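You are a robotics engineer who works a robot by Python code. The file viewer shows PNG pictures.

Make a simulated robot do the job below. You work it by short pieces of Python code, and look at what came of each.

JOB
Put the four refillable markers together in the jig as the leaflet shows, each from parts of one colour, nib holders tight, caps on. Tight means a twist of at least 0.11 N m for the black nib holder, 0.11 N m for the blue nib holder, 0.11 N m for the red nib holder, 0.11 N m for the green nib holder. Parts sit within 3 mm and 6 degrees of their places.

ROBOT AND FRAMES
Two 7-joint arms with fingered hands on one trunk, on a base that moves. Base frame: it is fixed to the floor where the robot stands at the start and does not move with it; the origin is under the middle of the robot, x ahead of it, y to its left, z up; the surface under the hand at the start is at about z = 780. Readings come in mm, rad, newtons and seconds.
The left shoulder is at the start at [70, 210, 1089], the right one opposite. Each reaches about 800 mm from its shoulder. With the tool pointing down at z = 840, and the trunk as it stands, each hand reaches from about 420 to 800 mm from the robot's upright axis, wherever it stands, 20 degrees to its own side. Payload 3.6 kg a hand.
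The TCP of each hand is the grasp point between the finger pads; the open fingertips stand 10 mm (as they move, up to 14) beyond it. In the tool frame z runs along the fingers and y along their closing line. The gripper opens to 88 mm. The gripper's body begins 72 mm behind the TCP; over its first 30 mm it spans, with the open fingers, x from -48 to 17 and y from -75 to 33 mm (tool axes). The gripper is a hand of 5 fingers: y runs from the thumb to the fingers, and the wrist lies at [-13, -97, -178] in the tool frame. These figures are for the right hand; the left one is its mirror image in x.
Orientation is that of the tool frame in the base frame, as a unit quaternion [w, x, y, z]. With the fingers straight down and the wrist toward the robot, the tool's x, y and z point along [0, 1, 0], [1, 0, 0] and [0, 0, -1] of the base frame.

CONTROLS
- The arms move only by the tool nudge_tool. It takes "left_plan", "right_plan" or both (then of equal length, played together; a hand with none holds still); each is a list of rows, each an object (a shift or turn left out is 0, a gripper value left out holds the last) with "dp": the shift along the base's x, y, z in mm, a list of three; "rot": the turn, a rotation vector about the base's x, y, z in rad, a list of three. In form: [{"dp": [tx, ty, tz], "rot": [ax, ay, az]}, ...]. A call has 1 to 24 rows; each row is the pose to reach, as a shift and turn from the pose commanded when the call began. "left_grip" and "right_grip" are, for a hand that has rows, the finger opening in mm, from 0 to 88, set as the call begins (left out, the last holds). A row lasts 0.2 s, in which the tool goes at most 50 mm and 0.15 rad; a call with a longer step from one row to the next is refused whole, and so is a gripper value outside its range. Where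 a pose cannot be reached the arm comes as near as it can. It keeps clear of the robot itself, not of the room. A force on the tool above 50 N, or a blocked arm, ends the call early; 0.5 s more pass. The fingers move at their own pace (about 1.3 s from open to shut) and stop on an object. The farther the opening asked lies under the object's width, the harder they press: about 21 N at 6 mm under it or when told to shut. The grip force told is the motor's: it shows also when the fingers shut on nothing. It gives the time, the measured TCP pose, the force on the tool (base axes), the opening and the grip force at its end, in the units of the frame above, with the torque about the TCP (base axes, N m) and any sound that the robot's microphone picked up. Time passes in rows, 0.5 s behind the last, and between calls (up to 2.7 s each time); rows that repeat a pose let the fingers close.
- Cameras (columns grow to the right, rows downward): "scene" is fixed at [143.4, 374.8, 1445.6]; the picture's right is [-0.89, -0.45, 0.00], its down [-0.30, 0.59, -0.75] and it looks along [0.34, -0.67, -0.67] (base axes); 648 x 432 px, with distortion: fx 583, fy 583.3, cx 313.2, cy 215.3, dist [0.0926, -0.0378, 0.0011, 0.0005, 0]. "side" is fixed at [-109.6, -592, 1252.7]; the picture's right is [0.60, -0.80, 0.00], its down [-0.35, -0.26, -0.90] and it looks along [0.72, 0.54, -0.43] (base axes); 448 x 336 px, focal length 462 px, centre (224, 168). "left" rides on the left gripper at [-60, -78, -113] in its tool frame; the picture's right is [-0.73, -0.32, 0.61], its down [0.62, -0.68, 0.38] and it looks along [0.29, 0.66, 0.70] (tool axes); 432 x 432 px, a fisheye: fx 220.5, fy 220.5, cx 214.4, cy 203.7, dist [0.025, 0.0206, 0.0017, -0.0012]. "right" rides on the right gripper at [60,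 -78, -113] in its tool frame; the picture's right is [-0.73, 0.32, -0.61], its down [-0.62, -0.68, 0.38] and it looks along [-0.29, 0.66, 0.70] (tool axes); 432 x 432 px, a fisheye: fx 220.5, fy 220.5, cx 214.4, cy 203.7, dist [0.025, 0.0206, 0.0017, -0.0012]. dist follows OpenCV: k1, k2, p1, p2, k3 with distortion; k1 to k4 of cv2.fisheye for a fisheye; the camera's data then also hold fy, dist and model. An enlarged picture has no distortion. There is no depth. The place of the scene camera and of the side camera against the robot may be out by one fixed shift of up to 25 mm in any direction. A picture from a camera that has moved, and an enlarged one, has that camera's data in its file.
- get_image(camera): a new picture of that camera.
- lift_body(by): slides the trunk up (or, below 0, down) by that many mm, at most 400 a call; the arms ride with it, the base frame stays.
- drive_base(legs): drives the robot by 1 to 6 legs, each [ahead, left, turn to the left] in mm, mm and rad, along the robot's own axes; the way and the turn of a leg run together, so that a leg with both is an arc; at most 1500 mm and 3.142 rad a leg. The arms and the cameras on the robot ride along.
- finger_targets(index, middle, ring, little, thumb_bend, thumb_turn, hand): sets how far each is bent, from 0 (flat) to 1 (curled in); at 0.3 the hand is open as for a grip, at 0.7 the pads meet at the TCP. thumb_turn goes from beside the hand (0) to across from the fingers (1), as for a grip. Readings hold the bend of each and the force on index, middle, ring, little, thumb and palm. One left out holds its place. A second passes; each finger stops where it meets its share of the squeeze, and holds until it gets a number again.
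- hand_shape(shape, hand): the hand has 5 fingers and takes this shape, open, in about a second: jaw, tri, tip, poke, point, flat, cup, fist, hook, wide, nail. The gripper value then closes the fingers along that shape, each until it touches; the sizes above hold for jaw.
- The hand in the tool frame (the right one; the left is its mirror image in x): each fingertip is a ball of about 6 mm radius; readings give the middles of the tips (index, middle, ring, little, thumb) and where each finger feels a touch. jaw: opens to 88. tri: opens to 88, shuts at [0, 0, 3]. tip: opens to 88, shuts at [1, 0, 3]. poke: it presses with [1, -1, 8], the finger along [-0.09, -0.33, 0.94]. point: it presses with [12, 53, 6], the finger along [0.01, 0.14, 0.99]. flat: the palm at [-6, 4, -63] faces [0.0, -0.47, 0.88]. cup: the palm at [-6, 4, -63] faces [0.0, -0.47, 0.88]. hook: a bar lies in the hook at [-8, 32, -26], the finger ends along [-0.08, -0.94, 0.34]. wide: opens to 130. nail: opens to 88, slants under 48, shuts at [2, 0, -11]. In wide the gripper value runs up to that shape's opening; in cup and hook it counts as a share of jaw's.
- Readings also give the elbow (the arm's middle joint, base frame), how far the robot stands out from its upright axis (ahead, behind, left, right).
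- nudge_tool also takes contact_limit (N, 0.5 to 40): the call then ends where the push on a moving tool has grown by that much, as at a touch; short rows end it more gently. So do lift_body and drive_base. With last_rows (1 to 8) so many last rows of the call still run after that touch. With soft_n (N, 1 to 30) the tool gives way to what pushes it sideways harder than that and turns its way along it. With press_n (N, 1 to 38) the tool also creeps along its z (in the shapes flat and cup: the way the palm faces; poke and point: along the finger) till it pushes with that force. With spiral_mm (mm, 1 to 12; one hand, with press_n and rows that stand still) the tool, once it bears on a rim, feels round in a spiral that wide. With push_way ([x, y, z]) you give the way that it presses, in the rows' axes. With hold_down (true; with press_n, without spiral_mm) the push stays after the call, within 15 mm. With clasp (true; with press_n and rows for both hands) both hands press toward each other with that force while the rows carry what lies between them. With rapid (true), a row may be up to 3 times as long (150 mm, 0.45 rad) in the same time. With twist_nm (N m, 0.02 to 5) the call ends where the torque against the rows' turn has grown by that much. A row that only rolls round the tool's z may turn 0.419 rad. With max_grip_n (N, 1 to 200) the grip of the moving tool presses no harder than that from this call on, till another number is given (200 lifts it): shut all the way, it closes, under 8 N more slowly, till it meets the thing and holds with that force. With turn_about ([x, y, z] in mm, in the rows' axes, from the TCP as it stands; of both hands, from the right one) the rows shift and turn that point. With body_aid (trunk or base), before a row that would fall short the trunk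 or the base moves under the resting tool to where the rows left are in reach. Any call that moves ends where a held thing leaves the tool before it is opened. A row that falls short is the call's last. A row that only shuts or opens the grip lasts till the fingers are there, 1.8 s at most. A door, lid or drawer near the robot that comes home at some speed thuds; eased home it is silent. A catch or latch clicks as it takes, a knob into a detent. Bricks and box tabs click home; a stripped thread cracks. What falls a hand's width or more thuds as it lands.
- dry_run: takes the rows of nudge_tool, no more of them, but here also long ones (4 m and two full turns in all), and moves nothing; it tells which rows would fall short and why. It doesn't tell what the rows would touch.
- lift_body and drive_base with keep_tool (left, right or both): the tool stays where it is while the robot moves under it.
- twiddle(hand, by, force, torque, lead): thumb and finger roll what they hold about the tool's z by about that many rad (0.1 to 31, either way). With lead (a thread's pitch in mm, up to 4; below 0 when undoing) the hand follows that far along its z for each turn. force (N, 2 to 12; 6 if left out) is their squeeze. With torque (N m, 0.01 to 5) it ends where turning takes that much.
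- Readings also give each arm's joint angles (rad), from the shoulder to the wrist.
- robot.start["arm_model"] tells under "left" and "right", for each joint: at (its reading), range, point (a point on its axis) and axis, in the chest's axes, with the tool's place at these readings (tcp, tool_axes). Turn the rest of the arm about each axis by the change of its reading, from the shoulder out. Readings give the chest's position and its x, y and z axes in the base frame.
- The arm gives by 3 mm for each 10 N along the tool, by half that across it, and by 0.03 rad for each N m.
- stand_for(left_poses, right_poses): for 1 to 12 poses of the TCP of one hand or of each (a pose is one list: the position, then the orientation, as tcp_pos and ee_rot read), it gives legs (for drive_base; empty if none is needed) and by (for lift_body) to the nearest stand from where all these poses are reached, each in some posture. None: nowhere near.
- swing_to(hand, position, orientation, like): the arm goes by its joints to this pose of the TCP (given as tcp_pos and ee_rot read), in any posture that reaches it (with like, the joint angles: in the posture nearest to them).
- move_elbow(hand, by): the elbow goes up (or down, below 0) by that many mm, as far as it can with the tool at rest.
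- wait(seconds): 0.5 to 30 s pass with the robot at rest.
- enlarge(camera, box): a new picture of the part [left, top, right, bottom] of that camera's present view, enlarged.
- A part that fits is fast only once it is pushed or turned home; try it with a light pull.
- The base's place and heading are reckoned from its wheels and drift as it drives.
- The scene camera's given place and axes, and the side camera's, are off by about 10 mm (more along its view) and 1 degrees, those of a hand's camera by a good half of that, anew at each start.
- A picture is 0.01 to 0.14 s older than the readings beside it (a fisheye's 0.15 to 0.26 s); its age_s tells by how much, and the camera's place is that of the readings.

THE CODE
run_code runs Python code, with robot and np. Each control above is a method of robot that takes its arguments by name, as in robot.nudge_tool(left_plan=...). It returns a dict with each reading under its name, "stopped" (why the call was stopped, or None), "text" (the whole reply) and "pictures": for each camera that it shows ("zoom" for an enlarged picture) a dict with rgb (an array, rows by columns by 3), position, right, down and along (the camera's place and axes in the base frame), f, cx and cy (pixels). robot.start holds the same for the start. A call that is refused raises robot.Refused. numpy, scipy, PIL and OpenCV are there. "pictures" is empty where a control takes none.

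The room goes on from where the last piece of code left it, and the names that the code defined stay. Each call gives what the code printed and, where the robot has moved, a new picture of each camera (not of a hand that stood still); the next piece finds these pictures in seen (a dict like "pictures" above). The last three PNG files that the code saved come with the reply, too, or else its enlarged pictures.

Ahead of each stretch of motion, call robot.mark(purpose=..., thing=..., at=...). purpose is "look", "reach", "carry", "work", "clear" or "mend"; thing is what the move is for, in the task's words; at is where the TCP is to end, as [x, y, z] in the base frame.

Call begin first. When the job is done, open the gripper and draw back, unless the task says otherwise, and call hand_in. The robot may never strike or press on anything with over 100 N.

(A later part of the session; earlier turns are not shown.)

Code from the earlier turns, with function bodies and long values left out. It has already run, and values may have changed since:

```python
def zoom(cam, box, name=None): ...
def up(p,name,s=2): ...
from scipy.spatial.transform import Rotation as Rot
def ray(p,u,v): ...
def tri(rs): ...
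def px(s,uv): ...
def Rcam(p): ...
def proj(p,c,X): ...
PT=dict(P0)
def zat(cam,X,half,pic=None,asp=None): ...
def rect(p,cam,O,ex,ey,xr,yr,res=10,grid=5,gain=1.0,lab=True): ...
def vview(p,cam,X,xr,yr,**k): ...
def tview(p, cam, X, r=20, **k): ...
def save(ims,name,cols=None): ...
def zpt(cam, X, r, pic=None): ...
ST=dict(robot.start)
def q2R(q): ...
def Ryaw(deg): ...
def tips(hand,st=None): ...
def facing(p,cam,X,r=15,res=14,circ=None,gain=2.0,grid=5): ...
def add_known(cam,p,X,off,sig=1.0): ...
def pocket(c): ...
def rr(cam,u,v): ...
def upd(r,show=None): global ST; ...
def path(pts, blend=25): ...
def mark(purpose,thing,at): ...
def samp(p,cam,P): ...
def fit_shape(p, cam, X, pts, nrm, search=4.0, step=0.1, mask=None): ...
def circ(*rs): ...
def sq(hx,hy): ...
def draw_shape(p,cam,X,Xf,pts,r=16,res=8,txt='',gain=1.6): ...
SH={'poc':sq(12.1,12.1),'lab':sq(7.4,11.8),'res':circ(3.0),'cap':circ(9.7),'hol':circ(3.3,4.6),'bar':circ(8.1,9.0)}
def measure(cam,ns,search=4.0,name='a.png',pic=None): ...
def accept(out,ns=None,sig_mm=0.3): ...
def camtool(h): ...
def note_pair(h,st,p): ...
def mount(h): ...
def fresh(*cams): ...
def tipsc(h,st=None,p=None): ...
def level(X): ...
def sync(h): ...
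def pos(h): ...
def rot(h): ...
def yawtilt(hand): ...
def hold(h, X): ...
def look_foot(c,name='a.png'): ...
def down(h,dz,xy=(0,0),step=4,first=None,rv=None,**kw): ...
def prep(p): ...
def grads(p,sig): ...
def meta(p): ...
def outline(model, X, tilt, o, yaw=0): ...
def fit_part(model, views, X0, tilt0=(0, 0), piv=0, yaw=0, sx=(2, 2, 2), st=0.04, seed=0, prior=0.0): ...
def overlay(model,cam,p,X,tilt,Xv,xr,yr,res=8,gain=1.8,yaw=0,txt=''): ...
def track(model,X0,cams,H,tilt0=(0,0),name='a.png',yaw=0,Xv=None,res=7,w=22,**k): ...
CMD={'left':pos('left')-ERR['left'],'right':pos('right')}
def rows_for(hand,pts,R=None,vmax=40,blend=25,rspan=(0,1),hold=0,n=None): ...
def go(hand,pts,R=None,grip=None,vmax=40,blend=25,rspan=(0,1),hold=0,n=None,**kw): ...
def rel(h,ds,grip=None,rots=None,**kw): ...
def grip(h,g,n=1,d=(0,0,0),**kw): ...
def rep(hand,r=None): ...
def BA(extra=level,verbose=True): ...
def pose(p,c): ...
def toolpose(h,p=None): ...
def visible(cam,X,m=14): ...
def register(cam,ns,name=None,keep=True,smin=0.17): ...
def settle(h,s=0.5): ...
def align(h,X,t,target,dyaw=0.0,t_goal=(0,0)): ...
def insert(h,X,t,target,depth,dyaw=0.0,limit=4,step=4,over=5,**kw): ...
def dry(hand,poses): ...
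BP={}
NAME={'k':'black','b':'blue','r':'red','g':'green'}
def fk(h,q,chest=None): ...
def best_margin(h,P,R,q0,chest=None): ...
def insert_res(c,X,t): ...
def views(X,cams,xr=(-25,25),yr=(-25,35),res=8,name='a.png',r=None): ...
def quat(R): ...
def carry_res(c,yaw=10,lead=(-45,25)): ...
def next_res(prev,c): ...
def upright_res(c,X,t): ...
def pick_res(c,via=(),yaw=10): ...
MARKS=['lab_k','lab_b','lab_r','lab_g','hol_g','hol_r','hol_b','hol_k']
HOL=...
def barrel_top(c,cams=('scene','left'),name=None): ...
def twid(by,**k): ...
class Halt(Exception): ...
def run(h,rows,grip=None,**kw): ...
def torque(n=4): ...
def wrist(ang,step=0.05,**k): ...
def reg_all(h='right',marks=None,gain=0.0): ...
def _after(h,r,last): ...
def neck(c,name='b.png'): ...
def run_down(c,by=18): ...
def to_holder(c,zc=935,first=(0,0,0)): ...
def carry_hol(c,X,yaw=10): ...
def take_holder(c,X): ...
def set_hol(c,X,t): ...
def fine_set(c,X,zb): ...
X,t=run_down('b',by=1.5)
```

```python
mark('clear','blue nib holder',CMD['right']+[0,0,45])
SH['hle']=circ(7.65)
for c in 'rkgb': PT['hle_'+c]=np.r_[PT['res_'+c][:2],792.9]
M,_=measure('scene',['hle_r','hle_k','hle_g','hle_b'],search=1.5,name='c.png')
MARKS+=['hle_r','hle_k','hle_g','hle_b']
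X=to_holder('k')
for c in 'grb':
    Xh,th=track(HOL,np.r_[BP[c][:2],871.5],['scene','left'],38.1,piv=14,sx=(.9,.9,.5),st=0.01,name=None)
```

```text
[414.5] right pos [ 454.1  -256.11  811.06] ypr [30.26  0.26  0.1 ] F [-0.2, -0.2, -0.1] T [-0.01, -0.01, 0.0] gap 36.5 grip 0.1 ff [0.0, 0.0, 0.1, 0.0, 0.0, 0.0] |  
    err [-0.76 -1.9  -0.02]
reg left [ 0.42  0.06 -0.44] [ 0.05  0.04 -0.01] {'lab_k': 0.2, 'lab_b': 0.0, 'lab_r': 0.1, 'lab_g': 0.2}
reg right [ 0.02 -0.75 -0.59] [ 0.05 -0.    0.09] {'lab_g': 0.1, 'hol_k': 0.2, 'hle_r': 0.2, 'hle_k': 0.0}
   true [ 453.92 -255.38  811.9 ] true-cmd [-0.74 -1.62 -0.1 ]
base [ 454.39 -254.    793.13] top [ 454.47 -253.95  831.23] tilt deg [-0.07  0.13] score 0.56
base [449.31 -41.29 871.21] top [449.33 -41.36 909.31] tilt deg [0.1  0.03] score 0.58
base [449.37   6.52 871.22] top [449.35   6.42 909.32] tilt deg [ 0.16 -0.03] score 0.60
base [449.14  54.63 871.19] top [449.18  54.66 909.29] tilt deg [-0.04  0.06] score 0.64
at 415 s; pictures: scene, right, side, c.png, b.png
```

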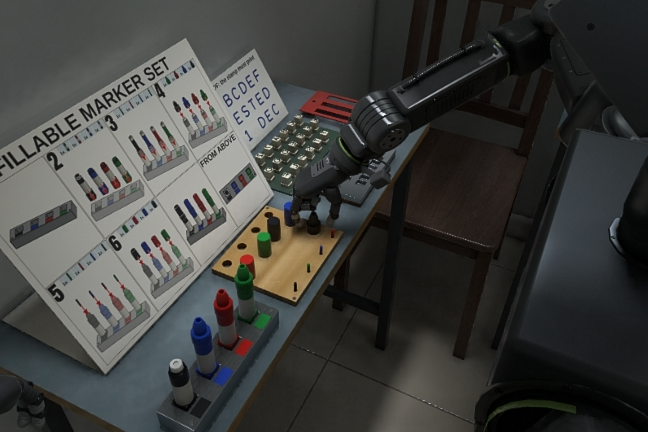

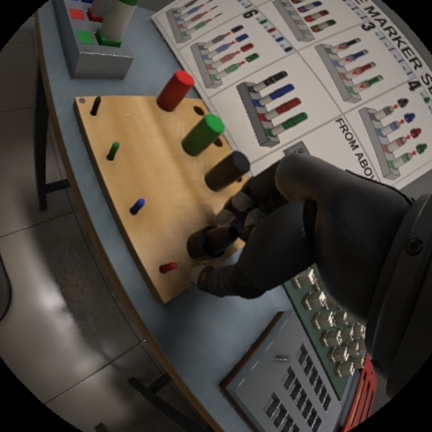

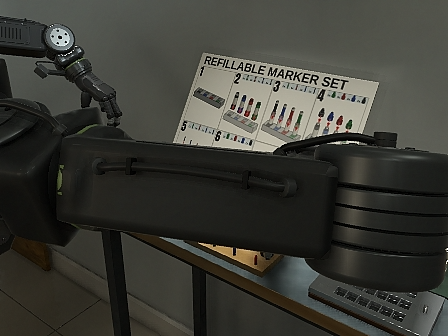

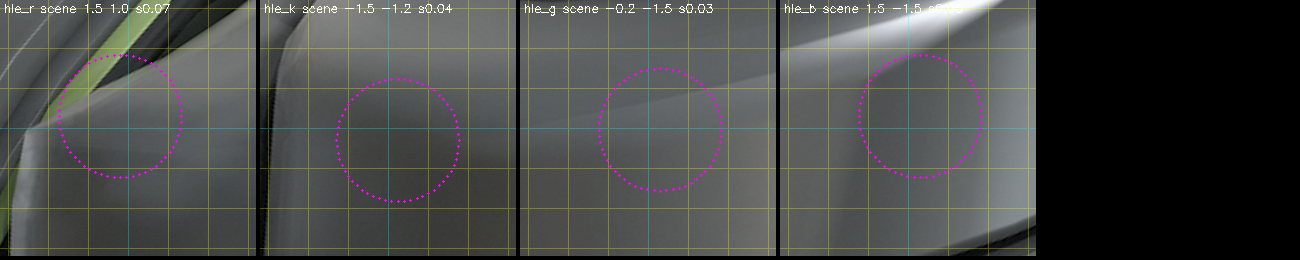

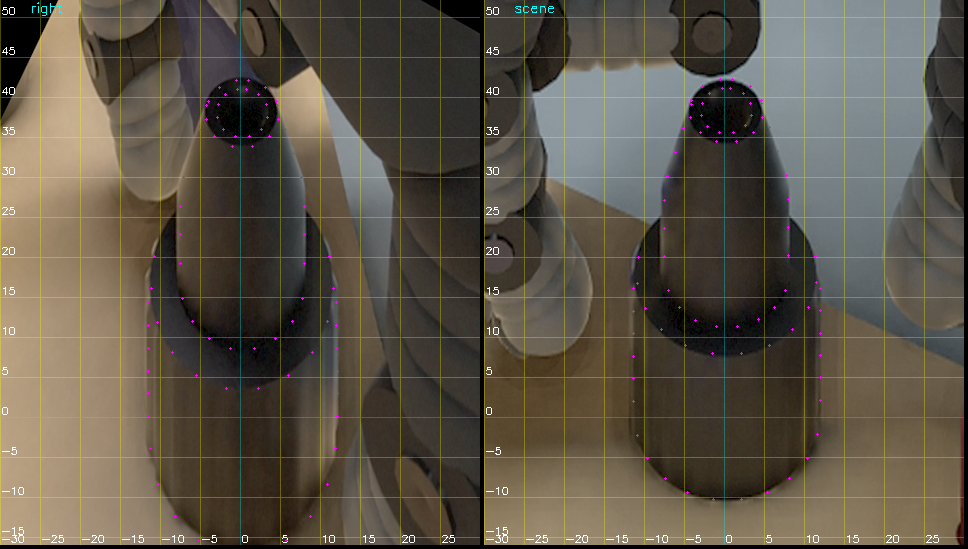

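```python
X,t=take_holder('k',X)
def set_hol(c,X,t):
    rv,d=align('right',X,t,BP[c]+[0,0,2.0])
    if np.linalg.norm(np.degrees(t))<1.2: rv=rv*0;d=BP[c]+[0,0,2.0]-X
    dc=d+0.7*(pos('right')-CMD['right'])
    rel('right',[[dc[0],dc[1],dc[2]*k] for k in(0.15,0.55,1)],rots=[rv]*3,contact_limit=3)
    return fine_set(c,X,883)
if np.linalg.norm((X-BP['k'])[:2])<5 and np.linalg.norm(np.degrees(t))<4: X,t=set_hol('k',X,t)
```

```text
d [ 0.47  1.38 -2.1 ]
[415.8] right pos [ 455.29 -254.89  808.75] ypr [30.3   0.21  0.17] F [-0.4, 0.0, -0.3] T [-0.02, 0.03, 0.01] gap 29.1 grip 0.1 ff [0.2, 0.0, 0.0, 0.0, 0.1, 0.0] |  
    err [ 0.01 -1.42 -1.11]
[417.5] right pos [ 455.29 -254.77  808.76] ypr [30.31  0.21  0.17] F [-0.2, 0.5, -1.4] T [0.0, -0.03, 0.01] gap 21.4 grip 8.0 ff [6.6, 0.0, 0.0, 0.0, 6.8, 0.0] |  
    err [ 0.01 -1.36 -1.11]
    tips [[0.3, 16.1, 3.4], [-7.1, -3.0, -46.3], [-19.8, -6.4, -51.2], [-30.3, -6.8, -56.6], [0.5, -15.1, 2.1]]
[422.1] right pos [448.96  99.32 906.54] ypr [ 9.8  -0.33 -0.11] F [0.0, -0.1, 0.9] T [-0.04, 0.0, 0.02] gap 20.0 grip 8.1 ff [6.2, 0.1, 0.0, 0.0, 6.3, 0.1] |  
    err [-0.42 -1.52 -1.37]
reg left [ 0.78  0.35 -0.35] [0.02 0.07 0.02] {'lab_k': 0.2, 'lab_b': 0.1, 'lab_r': 0.1, 'lab_g': 0.2}
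reg right [ 0.17 -1.16 -0.18] [0.   0.04 0.02] {'lab_k': 0.2, 'lab_b': 0.1, 'lab_r': 0.0, 'lab_g': 0.2, 'hle_k': 0.0}
   true [450.01 100.55 906.87] true-cmd [ 0.56 -0.87 -0.72]
base [449.93 101.25 890.8 ] top [449.81 101.24 928.9 ] tilt deg [ 0.02 -0.17] score 0.52
base [449.97 101.36 890.81] top [449.79 101.16 928.91] tilt deg [ 0.31 -0.27] score 0.51
barrel [448.91 102.4  880.95]
[424.6] right pos [446.63 100.15 898.58] ypr [ 9.74 -0.27 -0.01] F [0.8, 0.6, -0.2] T [-0.03, 0.0, -0.04] gap 20.0 grip 8.4 ff [6.3, 0.0, 0.1, 0.1, 6.3, 0.0] |  
    err [-1.38 -1.18 -0.19]
reg left [ 1.07 -0.04 -0.28] [-0.07  0.05 -0.03] {'lab_k': 0.1, 'lab_b': 0.2, 'lab_r': 0.3, 'lab_g': 3.2}
reg right [ 0.34 -1.58 -0.03] [ 0.04  0.07 -0.03] {'lab_k': 0.1, 'lab_b': 0.1, 'lab_r': 0.0, 'lab_g': 0.1, 'hle_k': 0.0}
   true [447.79 100.91 899.66] true-cmd [-1.   -0.94  0.43]
base [448.9  102.54 881.33] top [448.9  102.54 885.33] tilt deg [ 0. -0.] score 0.52
base [447.33 101.57 883.29] top [447.72 101.56 921.39] tilt deg [0.01 0.58] score 0.50
off [1.57 0.97]
[425.8] right pos [449.61 102.51 898.32] ypr [ 9.71 -0.28 -0.06] F [-0.4, 0.0, 0.3] T [0.02, 0.01, 0.0] gap 20.0 grip 8.3 ff [6.6, 0.0, 0.1, 0.0, 6.6, 0.0] |  
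    err [-0.49 -0.05 -0.44]
reg left [ 0.81  0.19 -0.28] [0.   0.08 0.03] {'lab_k': 0.2, 'lab_b': 0.0, 'lab_r': 0.0}
reg right [ 0.07  0.21 -0.38] [-0.01 -0.02 -0.06] {'lab_k': 0.1, 'lab_b': 0.0, 'lab_r': 0.0, 'lab_g': 0.1, 'hle_k': 0.1}
   true [449.25 102.49 898.43] true-cmd [-0.45  0.23  0.27]
base [448.93 102.51 881.46] top [448.94 102.49 885.46] tilt deg [0.36 0.23] score 0.48
base [448.75 102.34 882.14] top [449.26 102.86 920.23] tilt deg [-0.79  0.77] score 0.49
off [0.18 0.17]
[428.4] right pos [449.62 102.61 892.14] ypr [ 9.84 -0.29 -0.09] F [-0.2, -1.3, 0.8] T [0.0, -0.01, -0.01] gap 20.4 grip 8.1 ff [7.1, 0.1, 0.0, 0.0, 7.1, 0.0] | stopped in row 8 (right hand): the force on the tool changed by as much as was asked 
    err [ 0.06 -0.19  0.  ]
reg left [ 0.8   0.22 -0.26] [-0.    0.07  0.03] {'lab_k': 0.1, 'lab_b': 0.0, 'lab_r': 0.1}
reg right [-0.18 -0.3  -0.05] [ 0.01 -0.01  0.02] {'lab_k': 0.1, 'lab_b': 0.0, 'lab_r': 0.1, 'lab_g': 0.1}
   true [449.6  103.01 892.15] true-cmd [-0.    0.51  0.94]
[428.9] right pos [449.6  103.01 892.15] ypr [ 9.83 -0.3  -0.06] F [0.4, -0.2, 0.6] T [-0.01, -0.01, -0.05] gap 20.4 grip 7.8 ff [7.0, 0.0, 0.0, 0.0, 7.2, 0.0] |  
base [449.19 103.32 876.18] top [449.86 103.86 914.27] tilt deg [-0.81  1.01] score 0.51
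at 429 s; pictures: scene, right, side, a.png
```

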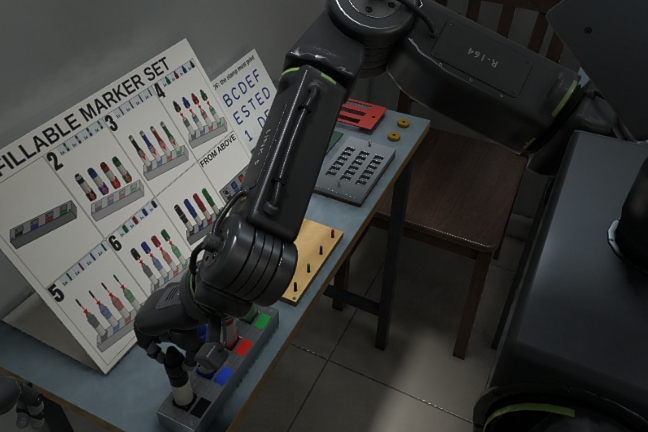

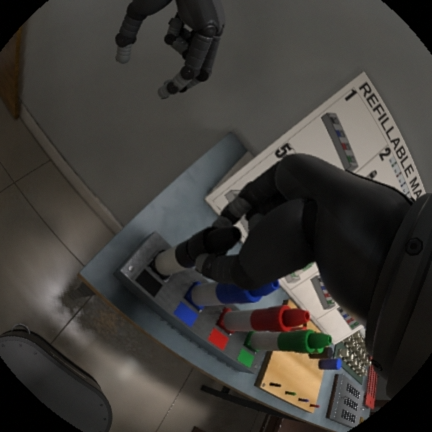

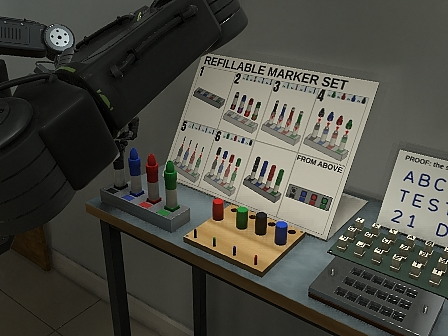

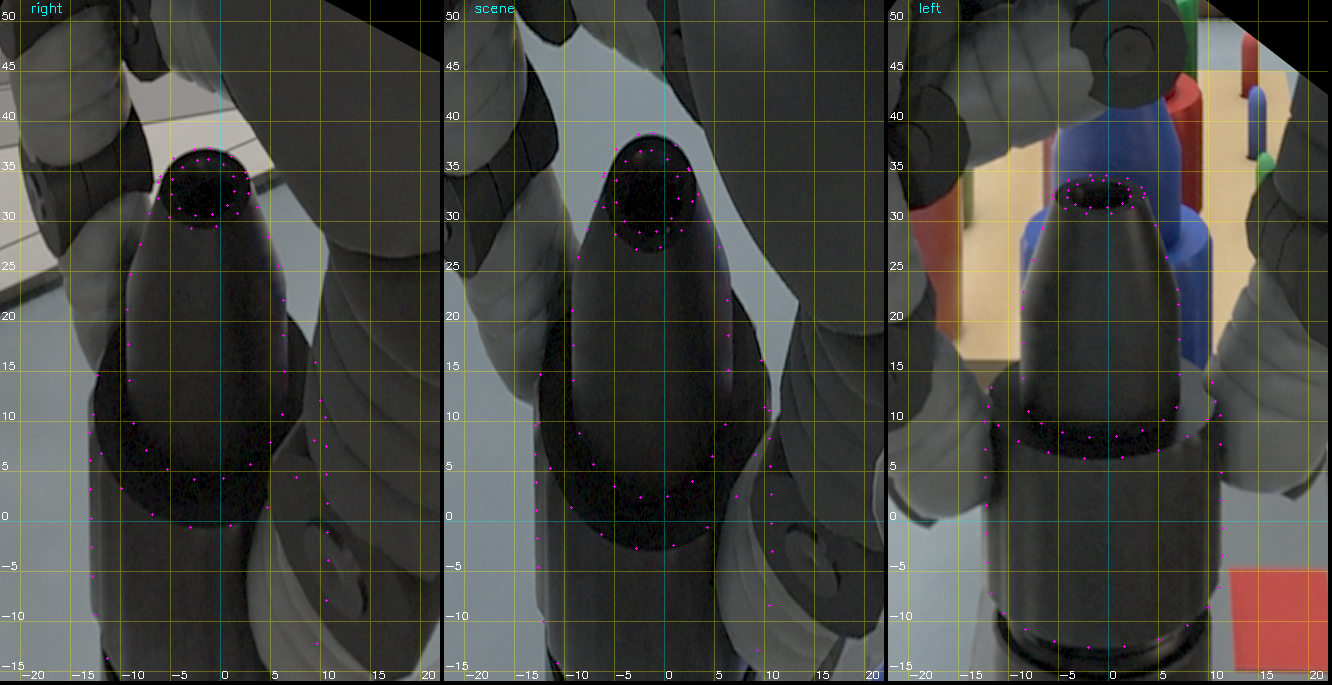

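```python
X,t=run_down('k',by=14.8)
```

```text
[472.6] right pos [449.72 102.4  887.54] ypr [ 9.77 -0.26 -0.05] F [0.1, -0.6, -0.5] T [0.02, 0.0, -0.01] gap 24.6 grip 0.1 ff [0.1, 0.0, 0.0, 0.1, 0.0, 0.0] |  ['fingers rolled: 14.8', 'strokes: 22']
    err [0. 0. 0.]
[[7.8, 19.0, 3.1], [-7.0, -2.1, -44.6], [-20.8, -5.4, -48.6], [-31.4, -5.9, -54.2], [-6.9, -18.1, 3.0]]
reg left [ 0.84  0.2  -0.27] [0.   0.08 0.03] {'lab_k': 0.2, 'lab_b': 0.1, 'lab_r': 0.1}
reg right [-0.05 -0.2  -0.39] [-0.02  0.01 -0.01] {'lab_k': 0.1, 'lab_b': 0.1, 'lab_r': 0.0, 'lab_g': 0.2}
   true [449.53 102.61 887.96] true-cmd [-0.13  0.46  0.39]
base [449.04 102.53 871.52] top [449.07 102.86 909.62] tilt deg [-0.5   0.04] score 0.45
at 473 s; pictures: scene, right, side, a.png
```

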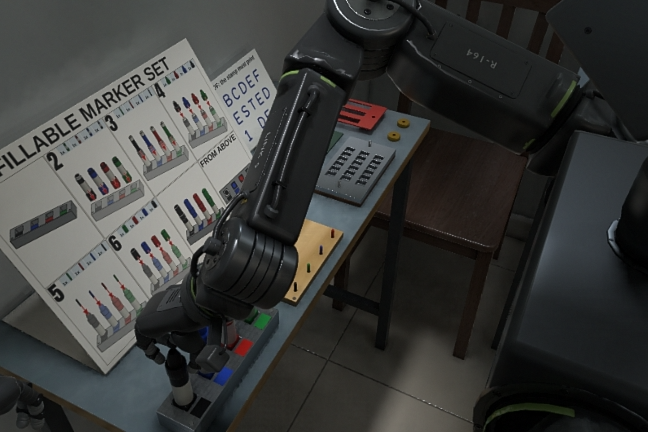

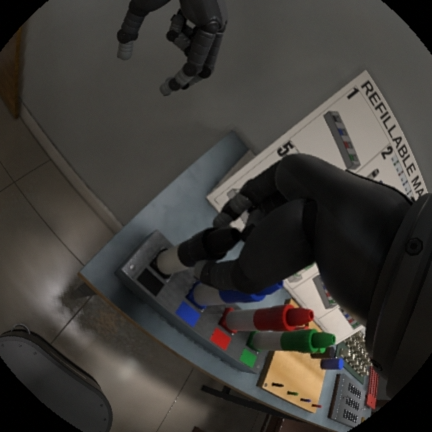

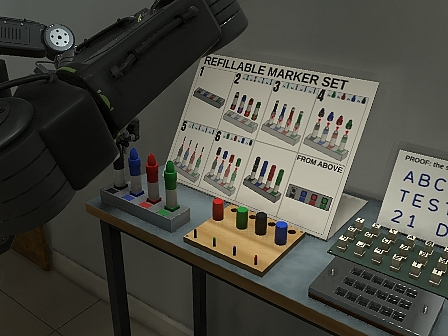

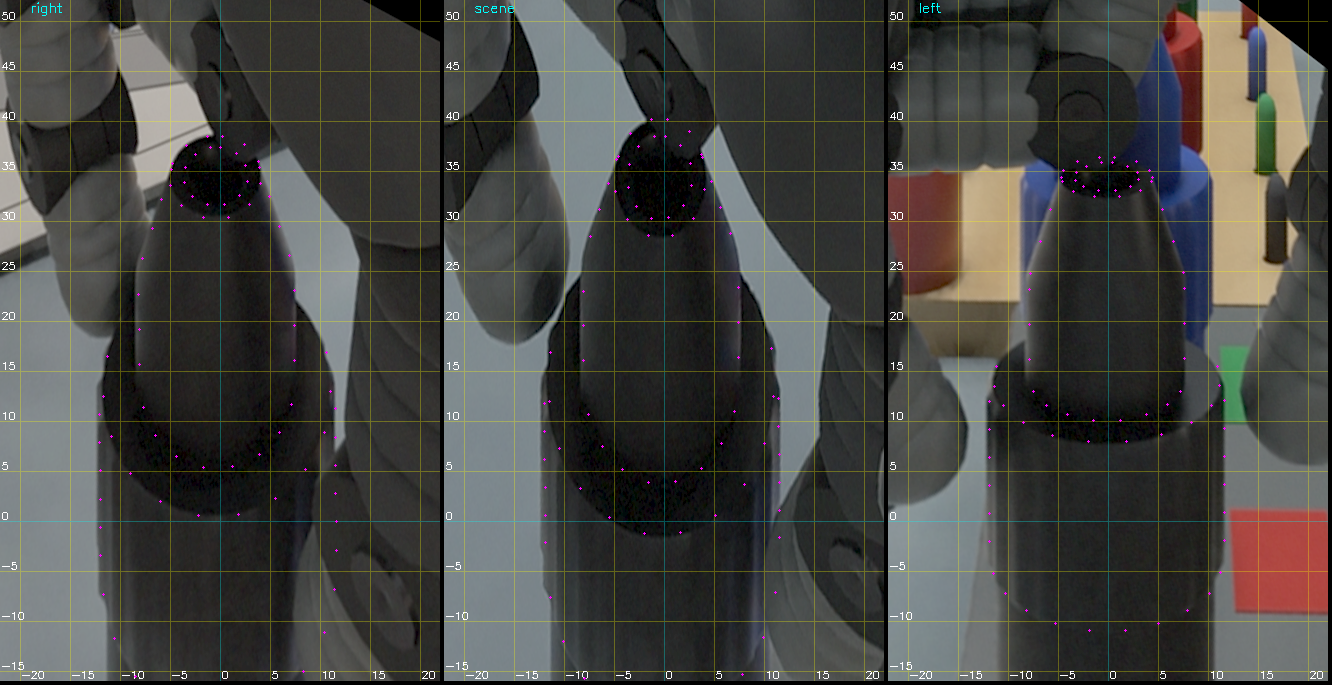

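```python
def tighten(c,Xh):
    T=np.r_[Xh[:2],884]
    settle('right');reg_all(gain=0.3)
    d=T-pos('right');print('d',d)
    if np.linalg.norm(d)>1.0: rel('right',[d*0.9],grip=31)
    grip('right',0,max_grip_n=18)
    t0=torque(1)
    mark('work',NAME[c]+' nib holder',T)
    r=wrist(0.96,0.04,twist_nm=0.15)
    t1=torque(3);print(ST['right_fingertips'],ST['right_finger forces'])
    return t1
Xk=X.copy();p0=CMD['right']
mark('reach','black nib holder',np.r_[Xk[:2],884])
go('right',[p0+[0,0,36]],Ryaw(35),grip=36,rspan=(0.2,1),n=5)
upd(robot.hand_shape(shape='tri',hand='right'))
go('right',[np.r_[Xk[:2],884.5]],Ryaw(35),grip=38,n=5)
tk=tighten('k',Xk)
```

```text
[474.8] right pos [450.54 102.56 922.68] ypr [34.88  0.08 -0.06] F [0.0, -0.3, -0.4] T [-0.01, 0.0, 0.0] gap 34.1 grip 0.1 ff [0.0, 0.1, 0.1, 0.1, 0.0, 0.1] |  
    err [ 0.69  0.77 -1.22]
[477.3] right pos [449.45 101.52 884.39] ypr [35.41  0.19 -0.19] F [-0.5, 0.1, 0.4] T [0.02, 0.01, 0.0] gap 37.3 grip 0.1 ff [0.0, 0.0, 0.0, 0.0, 0.0, 0.1] |  
    err [ 0.38 -0.62 -0.1 ]
reg left [ 0.84  0.18 -0.29] [0.   0.08 0.03] {'lab_k': 0.2, 'lab_b': 0.0, 'lab_r': 0.1}
reg right [ 0.02 -1.15  0.25] [0.03 0.02 0.07] {'lab_k': 0.1, 'lab_b': 0.1, 'lab_r': 0.1, 'hle_r': 0.1}
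   true [450.04 102.67 884.83] true-cmd [1.   0.14 0.33]
d [-1.   -0.14 -0.83]
[478.6] right pos [449.92 102.12 884.13] ypr [35.4   0.05 -0.13] F [0.1, -0.2, 0.4] T [-0.02, -0.02, -0.03] gap 29.6 grip 0.1 ff [0.1, 0.0, 0.1, 0.1, 0.0, 0.0] |  
    err [ 1.32 -0.23  0.71]
[479.9] right pos [450.03 102.15 883.95] ypr [35.4   0.04 -0.12] F [-0.2, 0.1, 0.4] T [0.02, 0.01, 0.01] gap 18.3 grip 18.3 ff [8.0, 8.2, 0.0, 0.1, 14.8, 0.0] |  
    err [ 1.42 -0.17  0.52]
    tips [[7.1, 14.6, 3.0], [-7.3, 14.3, 2.8], [-21.2, -6.2, -49.1], [-29.2, -7.4, -54.1], [-0.6, -15.0, 2.0]]
torque z [0.01] mean [0.02, -0.02, 0.01] F [-0.2 -0.7 -0.6]
[483.4] right pos [448.93 102.24 883.15] ypr [16.75  0.14  0.09] F [-0.3, 1.4, -1.1] T [0.03, 0.0, 0.16] gap 16.5 grip 18.6 ff [10.2, 6.6, 0.1, 0.1, 16.2, 0.0] | stopped in row 9 (right hand): the torque grew by the amount asked 
    err [ 0.77 -0.02  0.  ]
torque z [0.15, 0.18, 0.17] mean [0.013, 0.007, 0.167] F [-0.37  1.83  0.23]
[[7.4, 14.0, 3.3], [-8.8, 13.9, 3.0], [-20.8, -3.6, -54.8], [-31.2, -5.6, -60.3], [-1.5, -14.9, 1.5]] [10.4, 6.4, 0.1, 0.0, 16.0, 0.0]
at 485 s; pictures: scene, right, side, 1582_zoom.png, 1583_zoom.png, 1584_zoom.png
```

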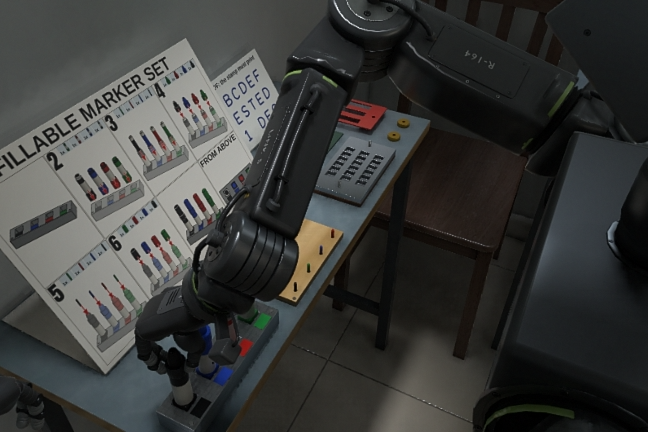

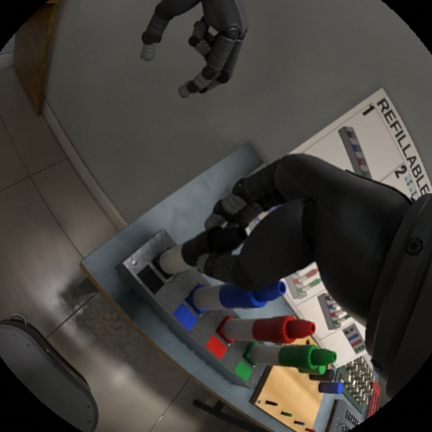

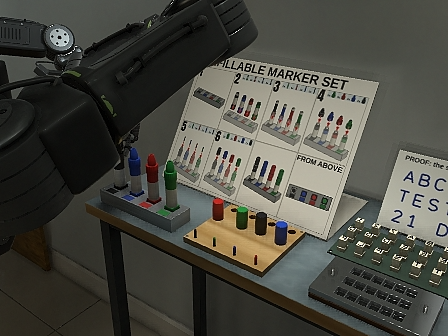

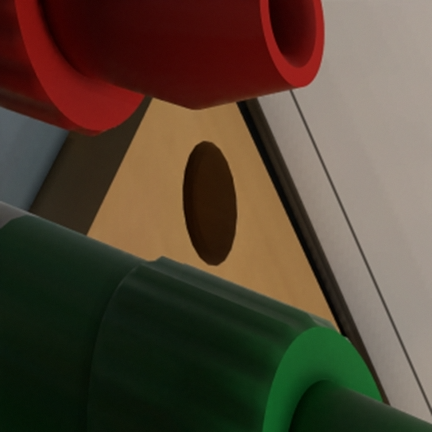

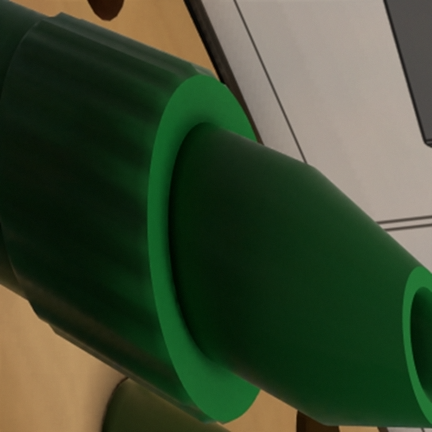

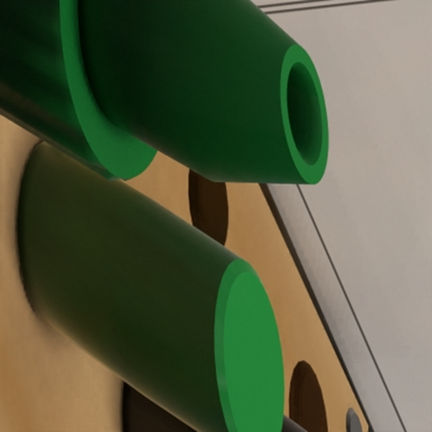

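```python
def hop(prev,c,Xh):
    mark('clear',NAME[prev]+' nib holder',CMD['right']+[0,0,38])
    grip('right',38)
    p0=CMD['right'];T=np.r_[Xh[:2],884.5]
    mark('reach',NAME[c]+' nib holder',T)
    go('right',[[p0[0],p0[1],928],[T[0],T[1],928],T],Ryaw(35),blend=[18,18],vmax=26,rspan=(0.1,0.8))
hop('k','b',[449.15,54.65]);tb=tighten('b',np.array([449.15,54.65]))
if tb>0.14:
    hop('b','r',[449.35,6.5]);tr=tighten('r',np.array([449.35,6.5]))
views(np.r_[449,30,880],['scene'],xr=(-80,80),yr=(-100,100),res=4)
```

```text
[486.8] right pos [447.86 101.84 882.58] ypr [16.59  0.13 -0.08] F [-0.3, 0.2, -0.3] T [-0.01, 0.0, 0.01] gap 38.8 grip 0.1 ff [0.0, 0.1, 0.1, 0.0, 0.0, 0.1] |  
    err [-0.21 -0.47 -1.49]
    tips [[7.4, 25.5, 3.3], [-6.7, 25.1, 3.4], [-20.9, -6.1, -46.1], [-29.5, -8.4, -52.4], [0.0, -26.0, 2.5]]
[488.9] right pos [449.41  54.42 883.69] ypr [35.12 -0.1   0.21] F [1.1, 0.0, 0.9] T [-0.01, 0.04, 0.02] gap 38.8 grip 0.0 ff [0.1, 0.0, 0.0, 0.0, 0.0, 0.0] |  
    err [ 0.2  -0.29 -1.11]
reg left [ 0.9   0.09 -0.23] [-0.02  0.08  0.02] {'lab_k': 0.1, 'lab_b': 0.0, 'lab_r': 0.1, 'lab_g': 0.1}
reg right [ 0.18 -0.23 -0.14] [0.   0.   0.07] {'lab_k': 0.1, 'lab_b': 0.0, 'lab_r': 0.0, 'lab_g': 0.2, 'hle_k': 0.1}
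   true [449.56  54.73 883.86] true-cmd [ 0.41  0.08 -0.64]
d [-0.41 -0.08  0.14]
[491.3] right pos [449.53  54.65 883.5 ] ypr [35.11 -0.11  0.23] F [0.0, 0.6, 0.3] T [0.03, -0.05, 0.03] gap 15.4 grip 18.1 ff [8.5, 7.4, 0.0, 0.0, 15.6, 0.0] |  
    err [ 0.24 -0.1  -1.11]
    tips [[7.2, 12.9, 2.6], [-8.4, 12.4, 3.7], [-20.5, -6.1, -50.1], [-30.1, -6.9, -54.9], [0.0, -15.9, 1.4]]
torque z [-0.01] mean [-0.01, -0.05, -0.01] F [-0.1  0.5 -0.2]
[494.2] right pos [450.24  55.48 883.94] ypr [20.59 -0.   -0.04] F [-0.6, 2.1, 0.5] T [0.06, 0.01, 0.17] gap 14.3 grip 17.8 ff [11.4, 8.0, 0.1, 0.1, 15.4, 0.0] | stopped in row 8 (right hand): the torque grew by the amount asked 
    err [0.9  0.52 0.  ]
torque z [0.16, 0.17, 0.17] mean [0.033, 0.013, 0.167] F [ 0.37  2.53 -0.1 ]
[[7.1, 12.2, 2.2], [-8.1, 13.1, 3.3], [-21.1, -3.0, -55.1], [-31.5, -4.7, -58.5], [-1.0, -16.0, 2.8]] [12.2, 8.0, 0.0, 0.0, 15.8, 0.0]
[497.6] right pos [449.02  54.84 883.46] ypr [20.23  0.07 -0.12] F [-0.1, -0.6, 0.2] T [0.03, -0.01, -0.04] gap 37.1 grip 0.0 ff [0.1, 0.0, 0.0, 0.0, 0.0, 0.1] |  
    err [ 0.19  0.1  -0.34]
    tips [[6.5, 24.8, 4.5], [-8.0, 24.9, 4.1], [-20.9, -5.1, -46.6], [-30.6, -7.3, -51.9], [0.2, -26.1, 3.2]]
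[499.7] right pos [449.48   4.96 884.23] ypr [35.32 -0.08  0.36] F [-0.1, -0.1, 1.4] T [0.01, -0.01, 0.0] gap 37.1 grip 0.1 ff [0.0, 0.0, 0.0, 0.0, 0.1, 0.0] |  
    err [ 0.44 -1.77 -0.24]
reg left [ 0.9   0.31 -0.32] [0.01 0.07 0.02] {'lab_k': 0.1, 'lab_b': 0.3, 'lab_r': 0.0, 'lab_g': 0.2}
reg right [ 0.88 -0.63 -0.22] [0.01 0.05 0.07] {'lab_k': 0.1, 'lab_b': 0.1, 'lab_r': 0.0, 'lab_g': 0.1, 'hle_r': 0.1, 'hle_k': 0.0}
   true [450.25   5.28 885.15] true-cmd [ 0.9  -1.22  0.65]
d [-0.9   1.22 -1.15]
[501.0] right pos [448.85   6.82 883.98] ypr [35.34 -0.11  0.38] F [-0.2, 0.8, 0.5] T [0.01, -0.02, -0.01] gap 27.6 grip 0.0 ff [0.5, 0.3, 0.0, 0.0, 0.7, 0.0] |  
    err [ 0.11 -0.87  0.48]
[502.3] right pos [448.77   6.98 884.1 ] ypr [35.34 -0.12  0.41] F [-0.9, 0.1, -1.1] T [0.04, -0.02, -0.03] gap 18.0 grip 13.0 ff [6.2, 4.0, 0.0, 0.0, 9.9, 0.1] |  
    err [ 0.07 -0.74  0.54]
    tips [[7.5, 14.0, 4.0], [-7.3, 13.6, 3.3], [-21.1, -6.1, -49.2], [-29.9, -6.9, -53.1], [0.5, -16.1, 1.5]]
torque z [-0.02] mean [0.02, 0.01, -0.02] F [ 0.1  1.3 -0.9]
[505.8] right pos [450.9    8.28 884.95] ypr [16.49 -0.03  0.33] F [0.3, -0.5, 0.1] T [0.02, -0.02, 0.18] gap 15.1 grip 18.1 ff [11.5, 6.8, 0.0, 0.1, 18.1, 0.0] | stopped in row 9 (right hand): the torque grew by the amount asked 
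    err [1.19 1.11 0.  ]
torque z [0.21, 0.2, 0.18] mean [-0.007, 0.013, 0.197] F [ 0.93 -1.2  -0.27]
[[7.2, 12.7, 3.0], [-7.4, 13.8, 2.7], [-20.8, -3.4, -54.5], [-31.1, -4.1, -59.2], [3.1, -14.8, 2.3]] [10.8, 6.9, 0.1, 0.0, 13.8, 0.0]
at 507 s; pictures: scene, right, side, a.png
```

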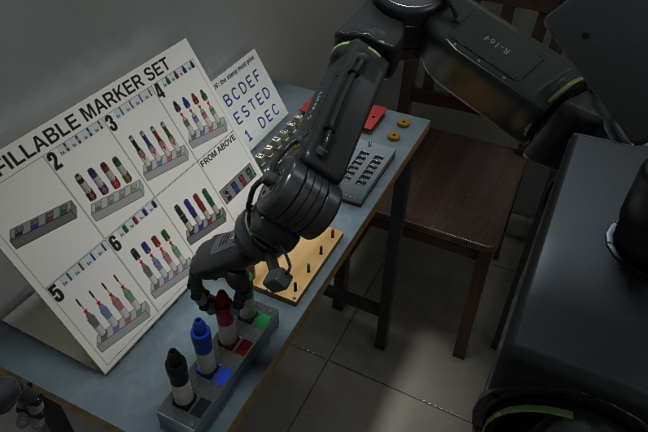

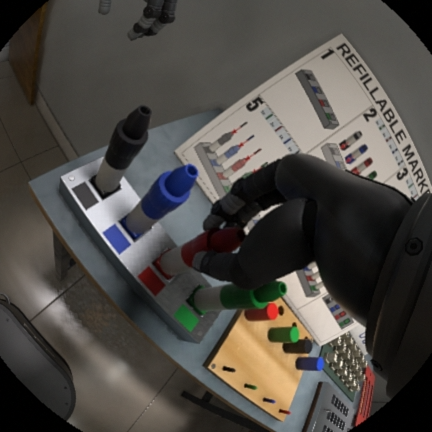

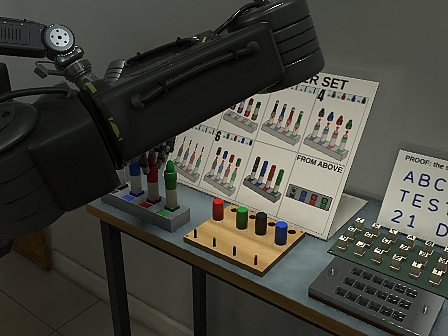

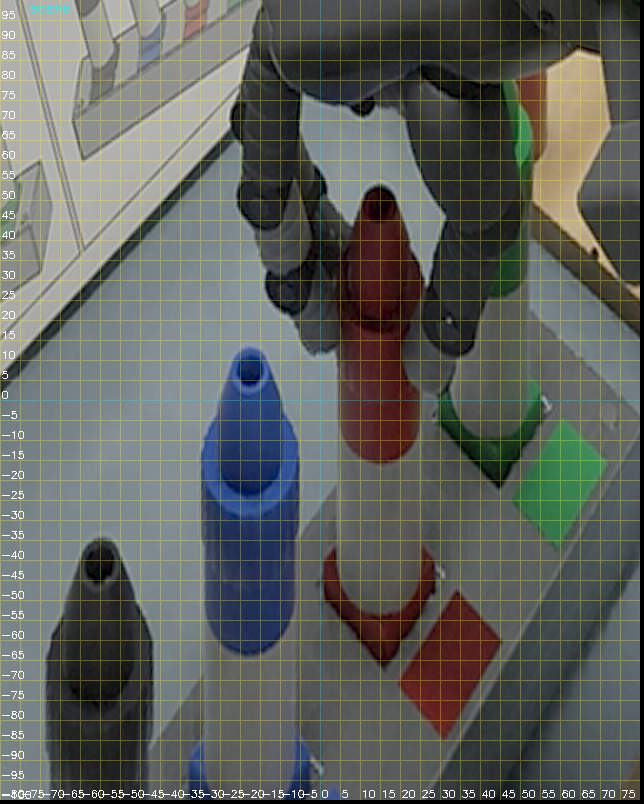

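```python
mark('clear','red nib holder',CMD['right']+[0,0,40])
grip('right',38)
p0=CMD['right'];T=np.r_[PT['nb_g'][:2],850]
mark('reach','green nib',[T[0],T[1],807])
go('right',[[p0[0],p0[1],932],[T[0]+8,T[1]+35,925],T],Ryaw(25),blend=[16,50],vmax=45,rspan=(0.2,1))
upd(robot.hand_shape(shape='tip',hand='right'))
settle('right');print(ST['right_joint angles'])
up(zoom('scene',[128,228,196,290]),'a.png',2)
up(zoom('scene',[72,272,140,340]),'b.png',2)
HT={}
for c in 'grbk':
    Xh,th=track(HOL,np.r_[BP[c][:2],871.3],['scene','left'],38.1,piv=14,sx=(.9,.9,.5),st=0.01,name=None);HT[c]=Xh+Rot.from_rotvec([*th,0]).apply([0,0,38.1])
ims=[]
for c in 'kgbr':
    Xn=PT['nb_'+c].copy();Xn[2]=792.9
    for cam in('scene','right'): ims.append(vview(zpt(cam,Xn+[0,0,9],16),cam,Xn,(-6,6),(-6,24),res=14,gain=1.6,grid=2))
save(ims,'c.png')
```

```text
[509.1] right pos [448.17   8.64 883.59] ypr [16.31  0.08  0.3 ] F [0.6, -0.5, 0.4] T [0.01, 0.01, 0.0] gap 37.8 grip 0.0 ff [0.0, 0.0, 0.1, 0.1, 0.1, 0.1] |  
    err [-0.17  1.44 -0.58]
    tips [[6.8, 24.2, 3.3], [-7.1, 25.6, 2.9], [-20.5, -5.6, -47.3], [-31.2, -7.2, -51.5], [0.2, -25.6, 3.1]]
[512.4] right pos [ 419.1  -166.04  849.09] ypr [24.88 -0.11  0.24] F [0.3, -0.6, 0.2] T [0.04, -0.02, 0.05] gap 37.8 grip 0.1 ff [0.2, 0.1, 0.0, 0.0, 0.1, 0.0] |  
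    err [-0.77  1.31 -1.05]
[1.897, 1.122, -2.155, 2.409, 0.841, -0.894, 1.126]
base [449.72 -41.34 870.89] top [449.66 -41.59 908.99] tilt deg [ 0.36 -0.09] score 0.57
base [449.5    6.54 870.91] top [449.41   6.41 909.  ] tilt deg [ 0.19 -0.14] score 0.60
base [449.4   54.69 870.8 ] top [449.39  54.66 908.9 ] tilt deg [ 0.06 -0.  ] score 0.61
base [449.35 102.6  870.88] top [449.37 102.7  908.98] tilt deg [-0.15  0.03] score 0.54
at 514 s; pictures: scene, right, side, a.png, b.png, c.png
```

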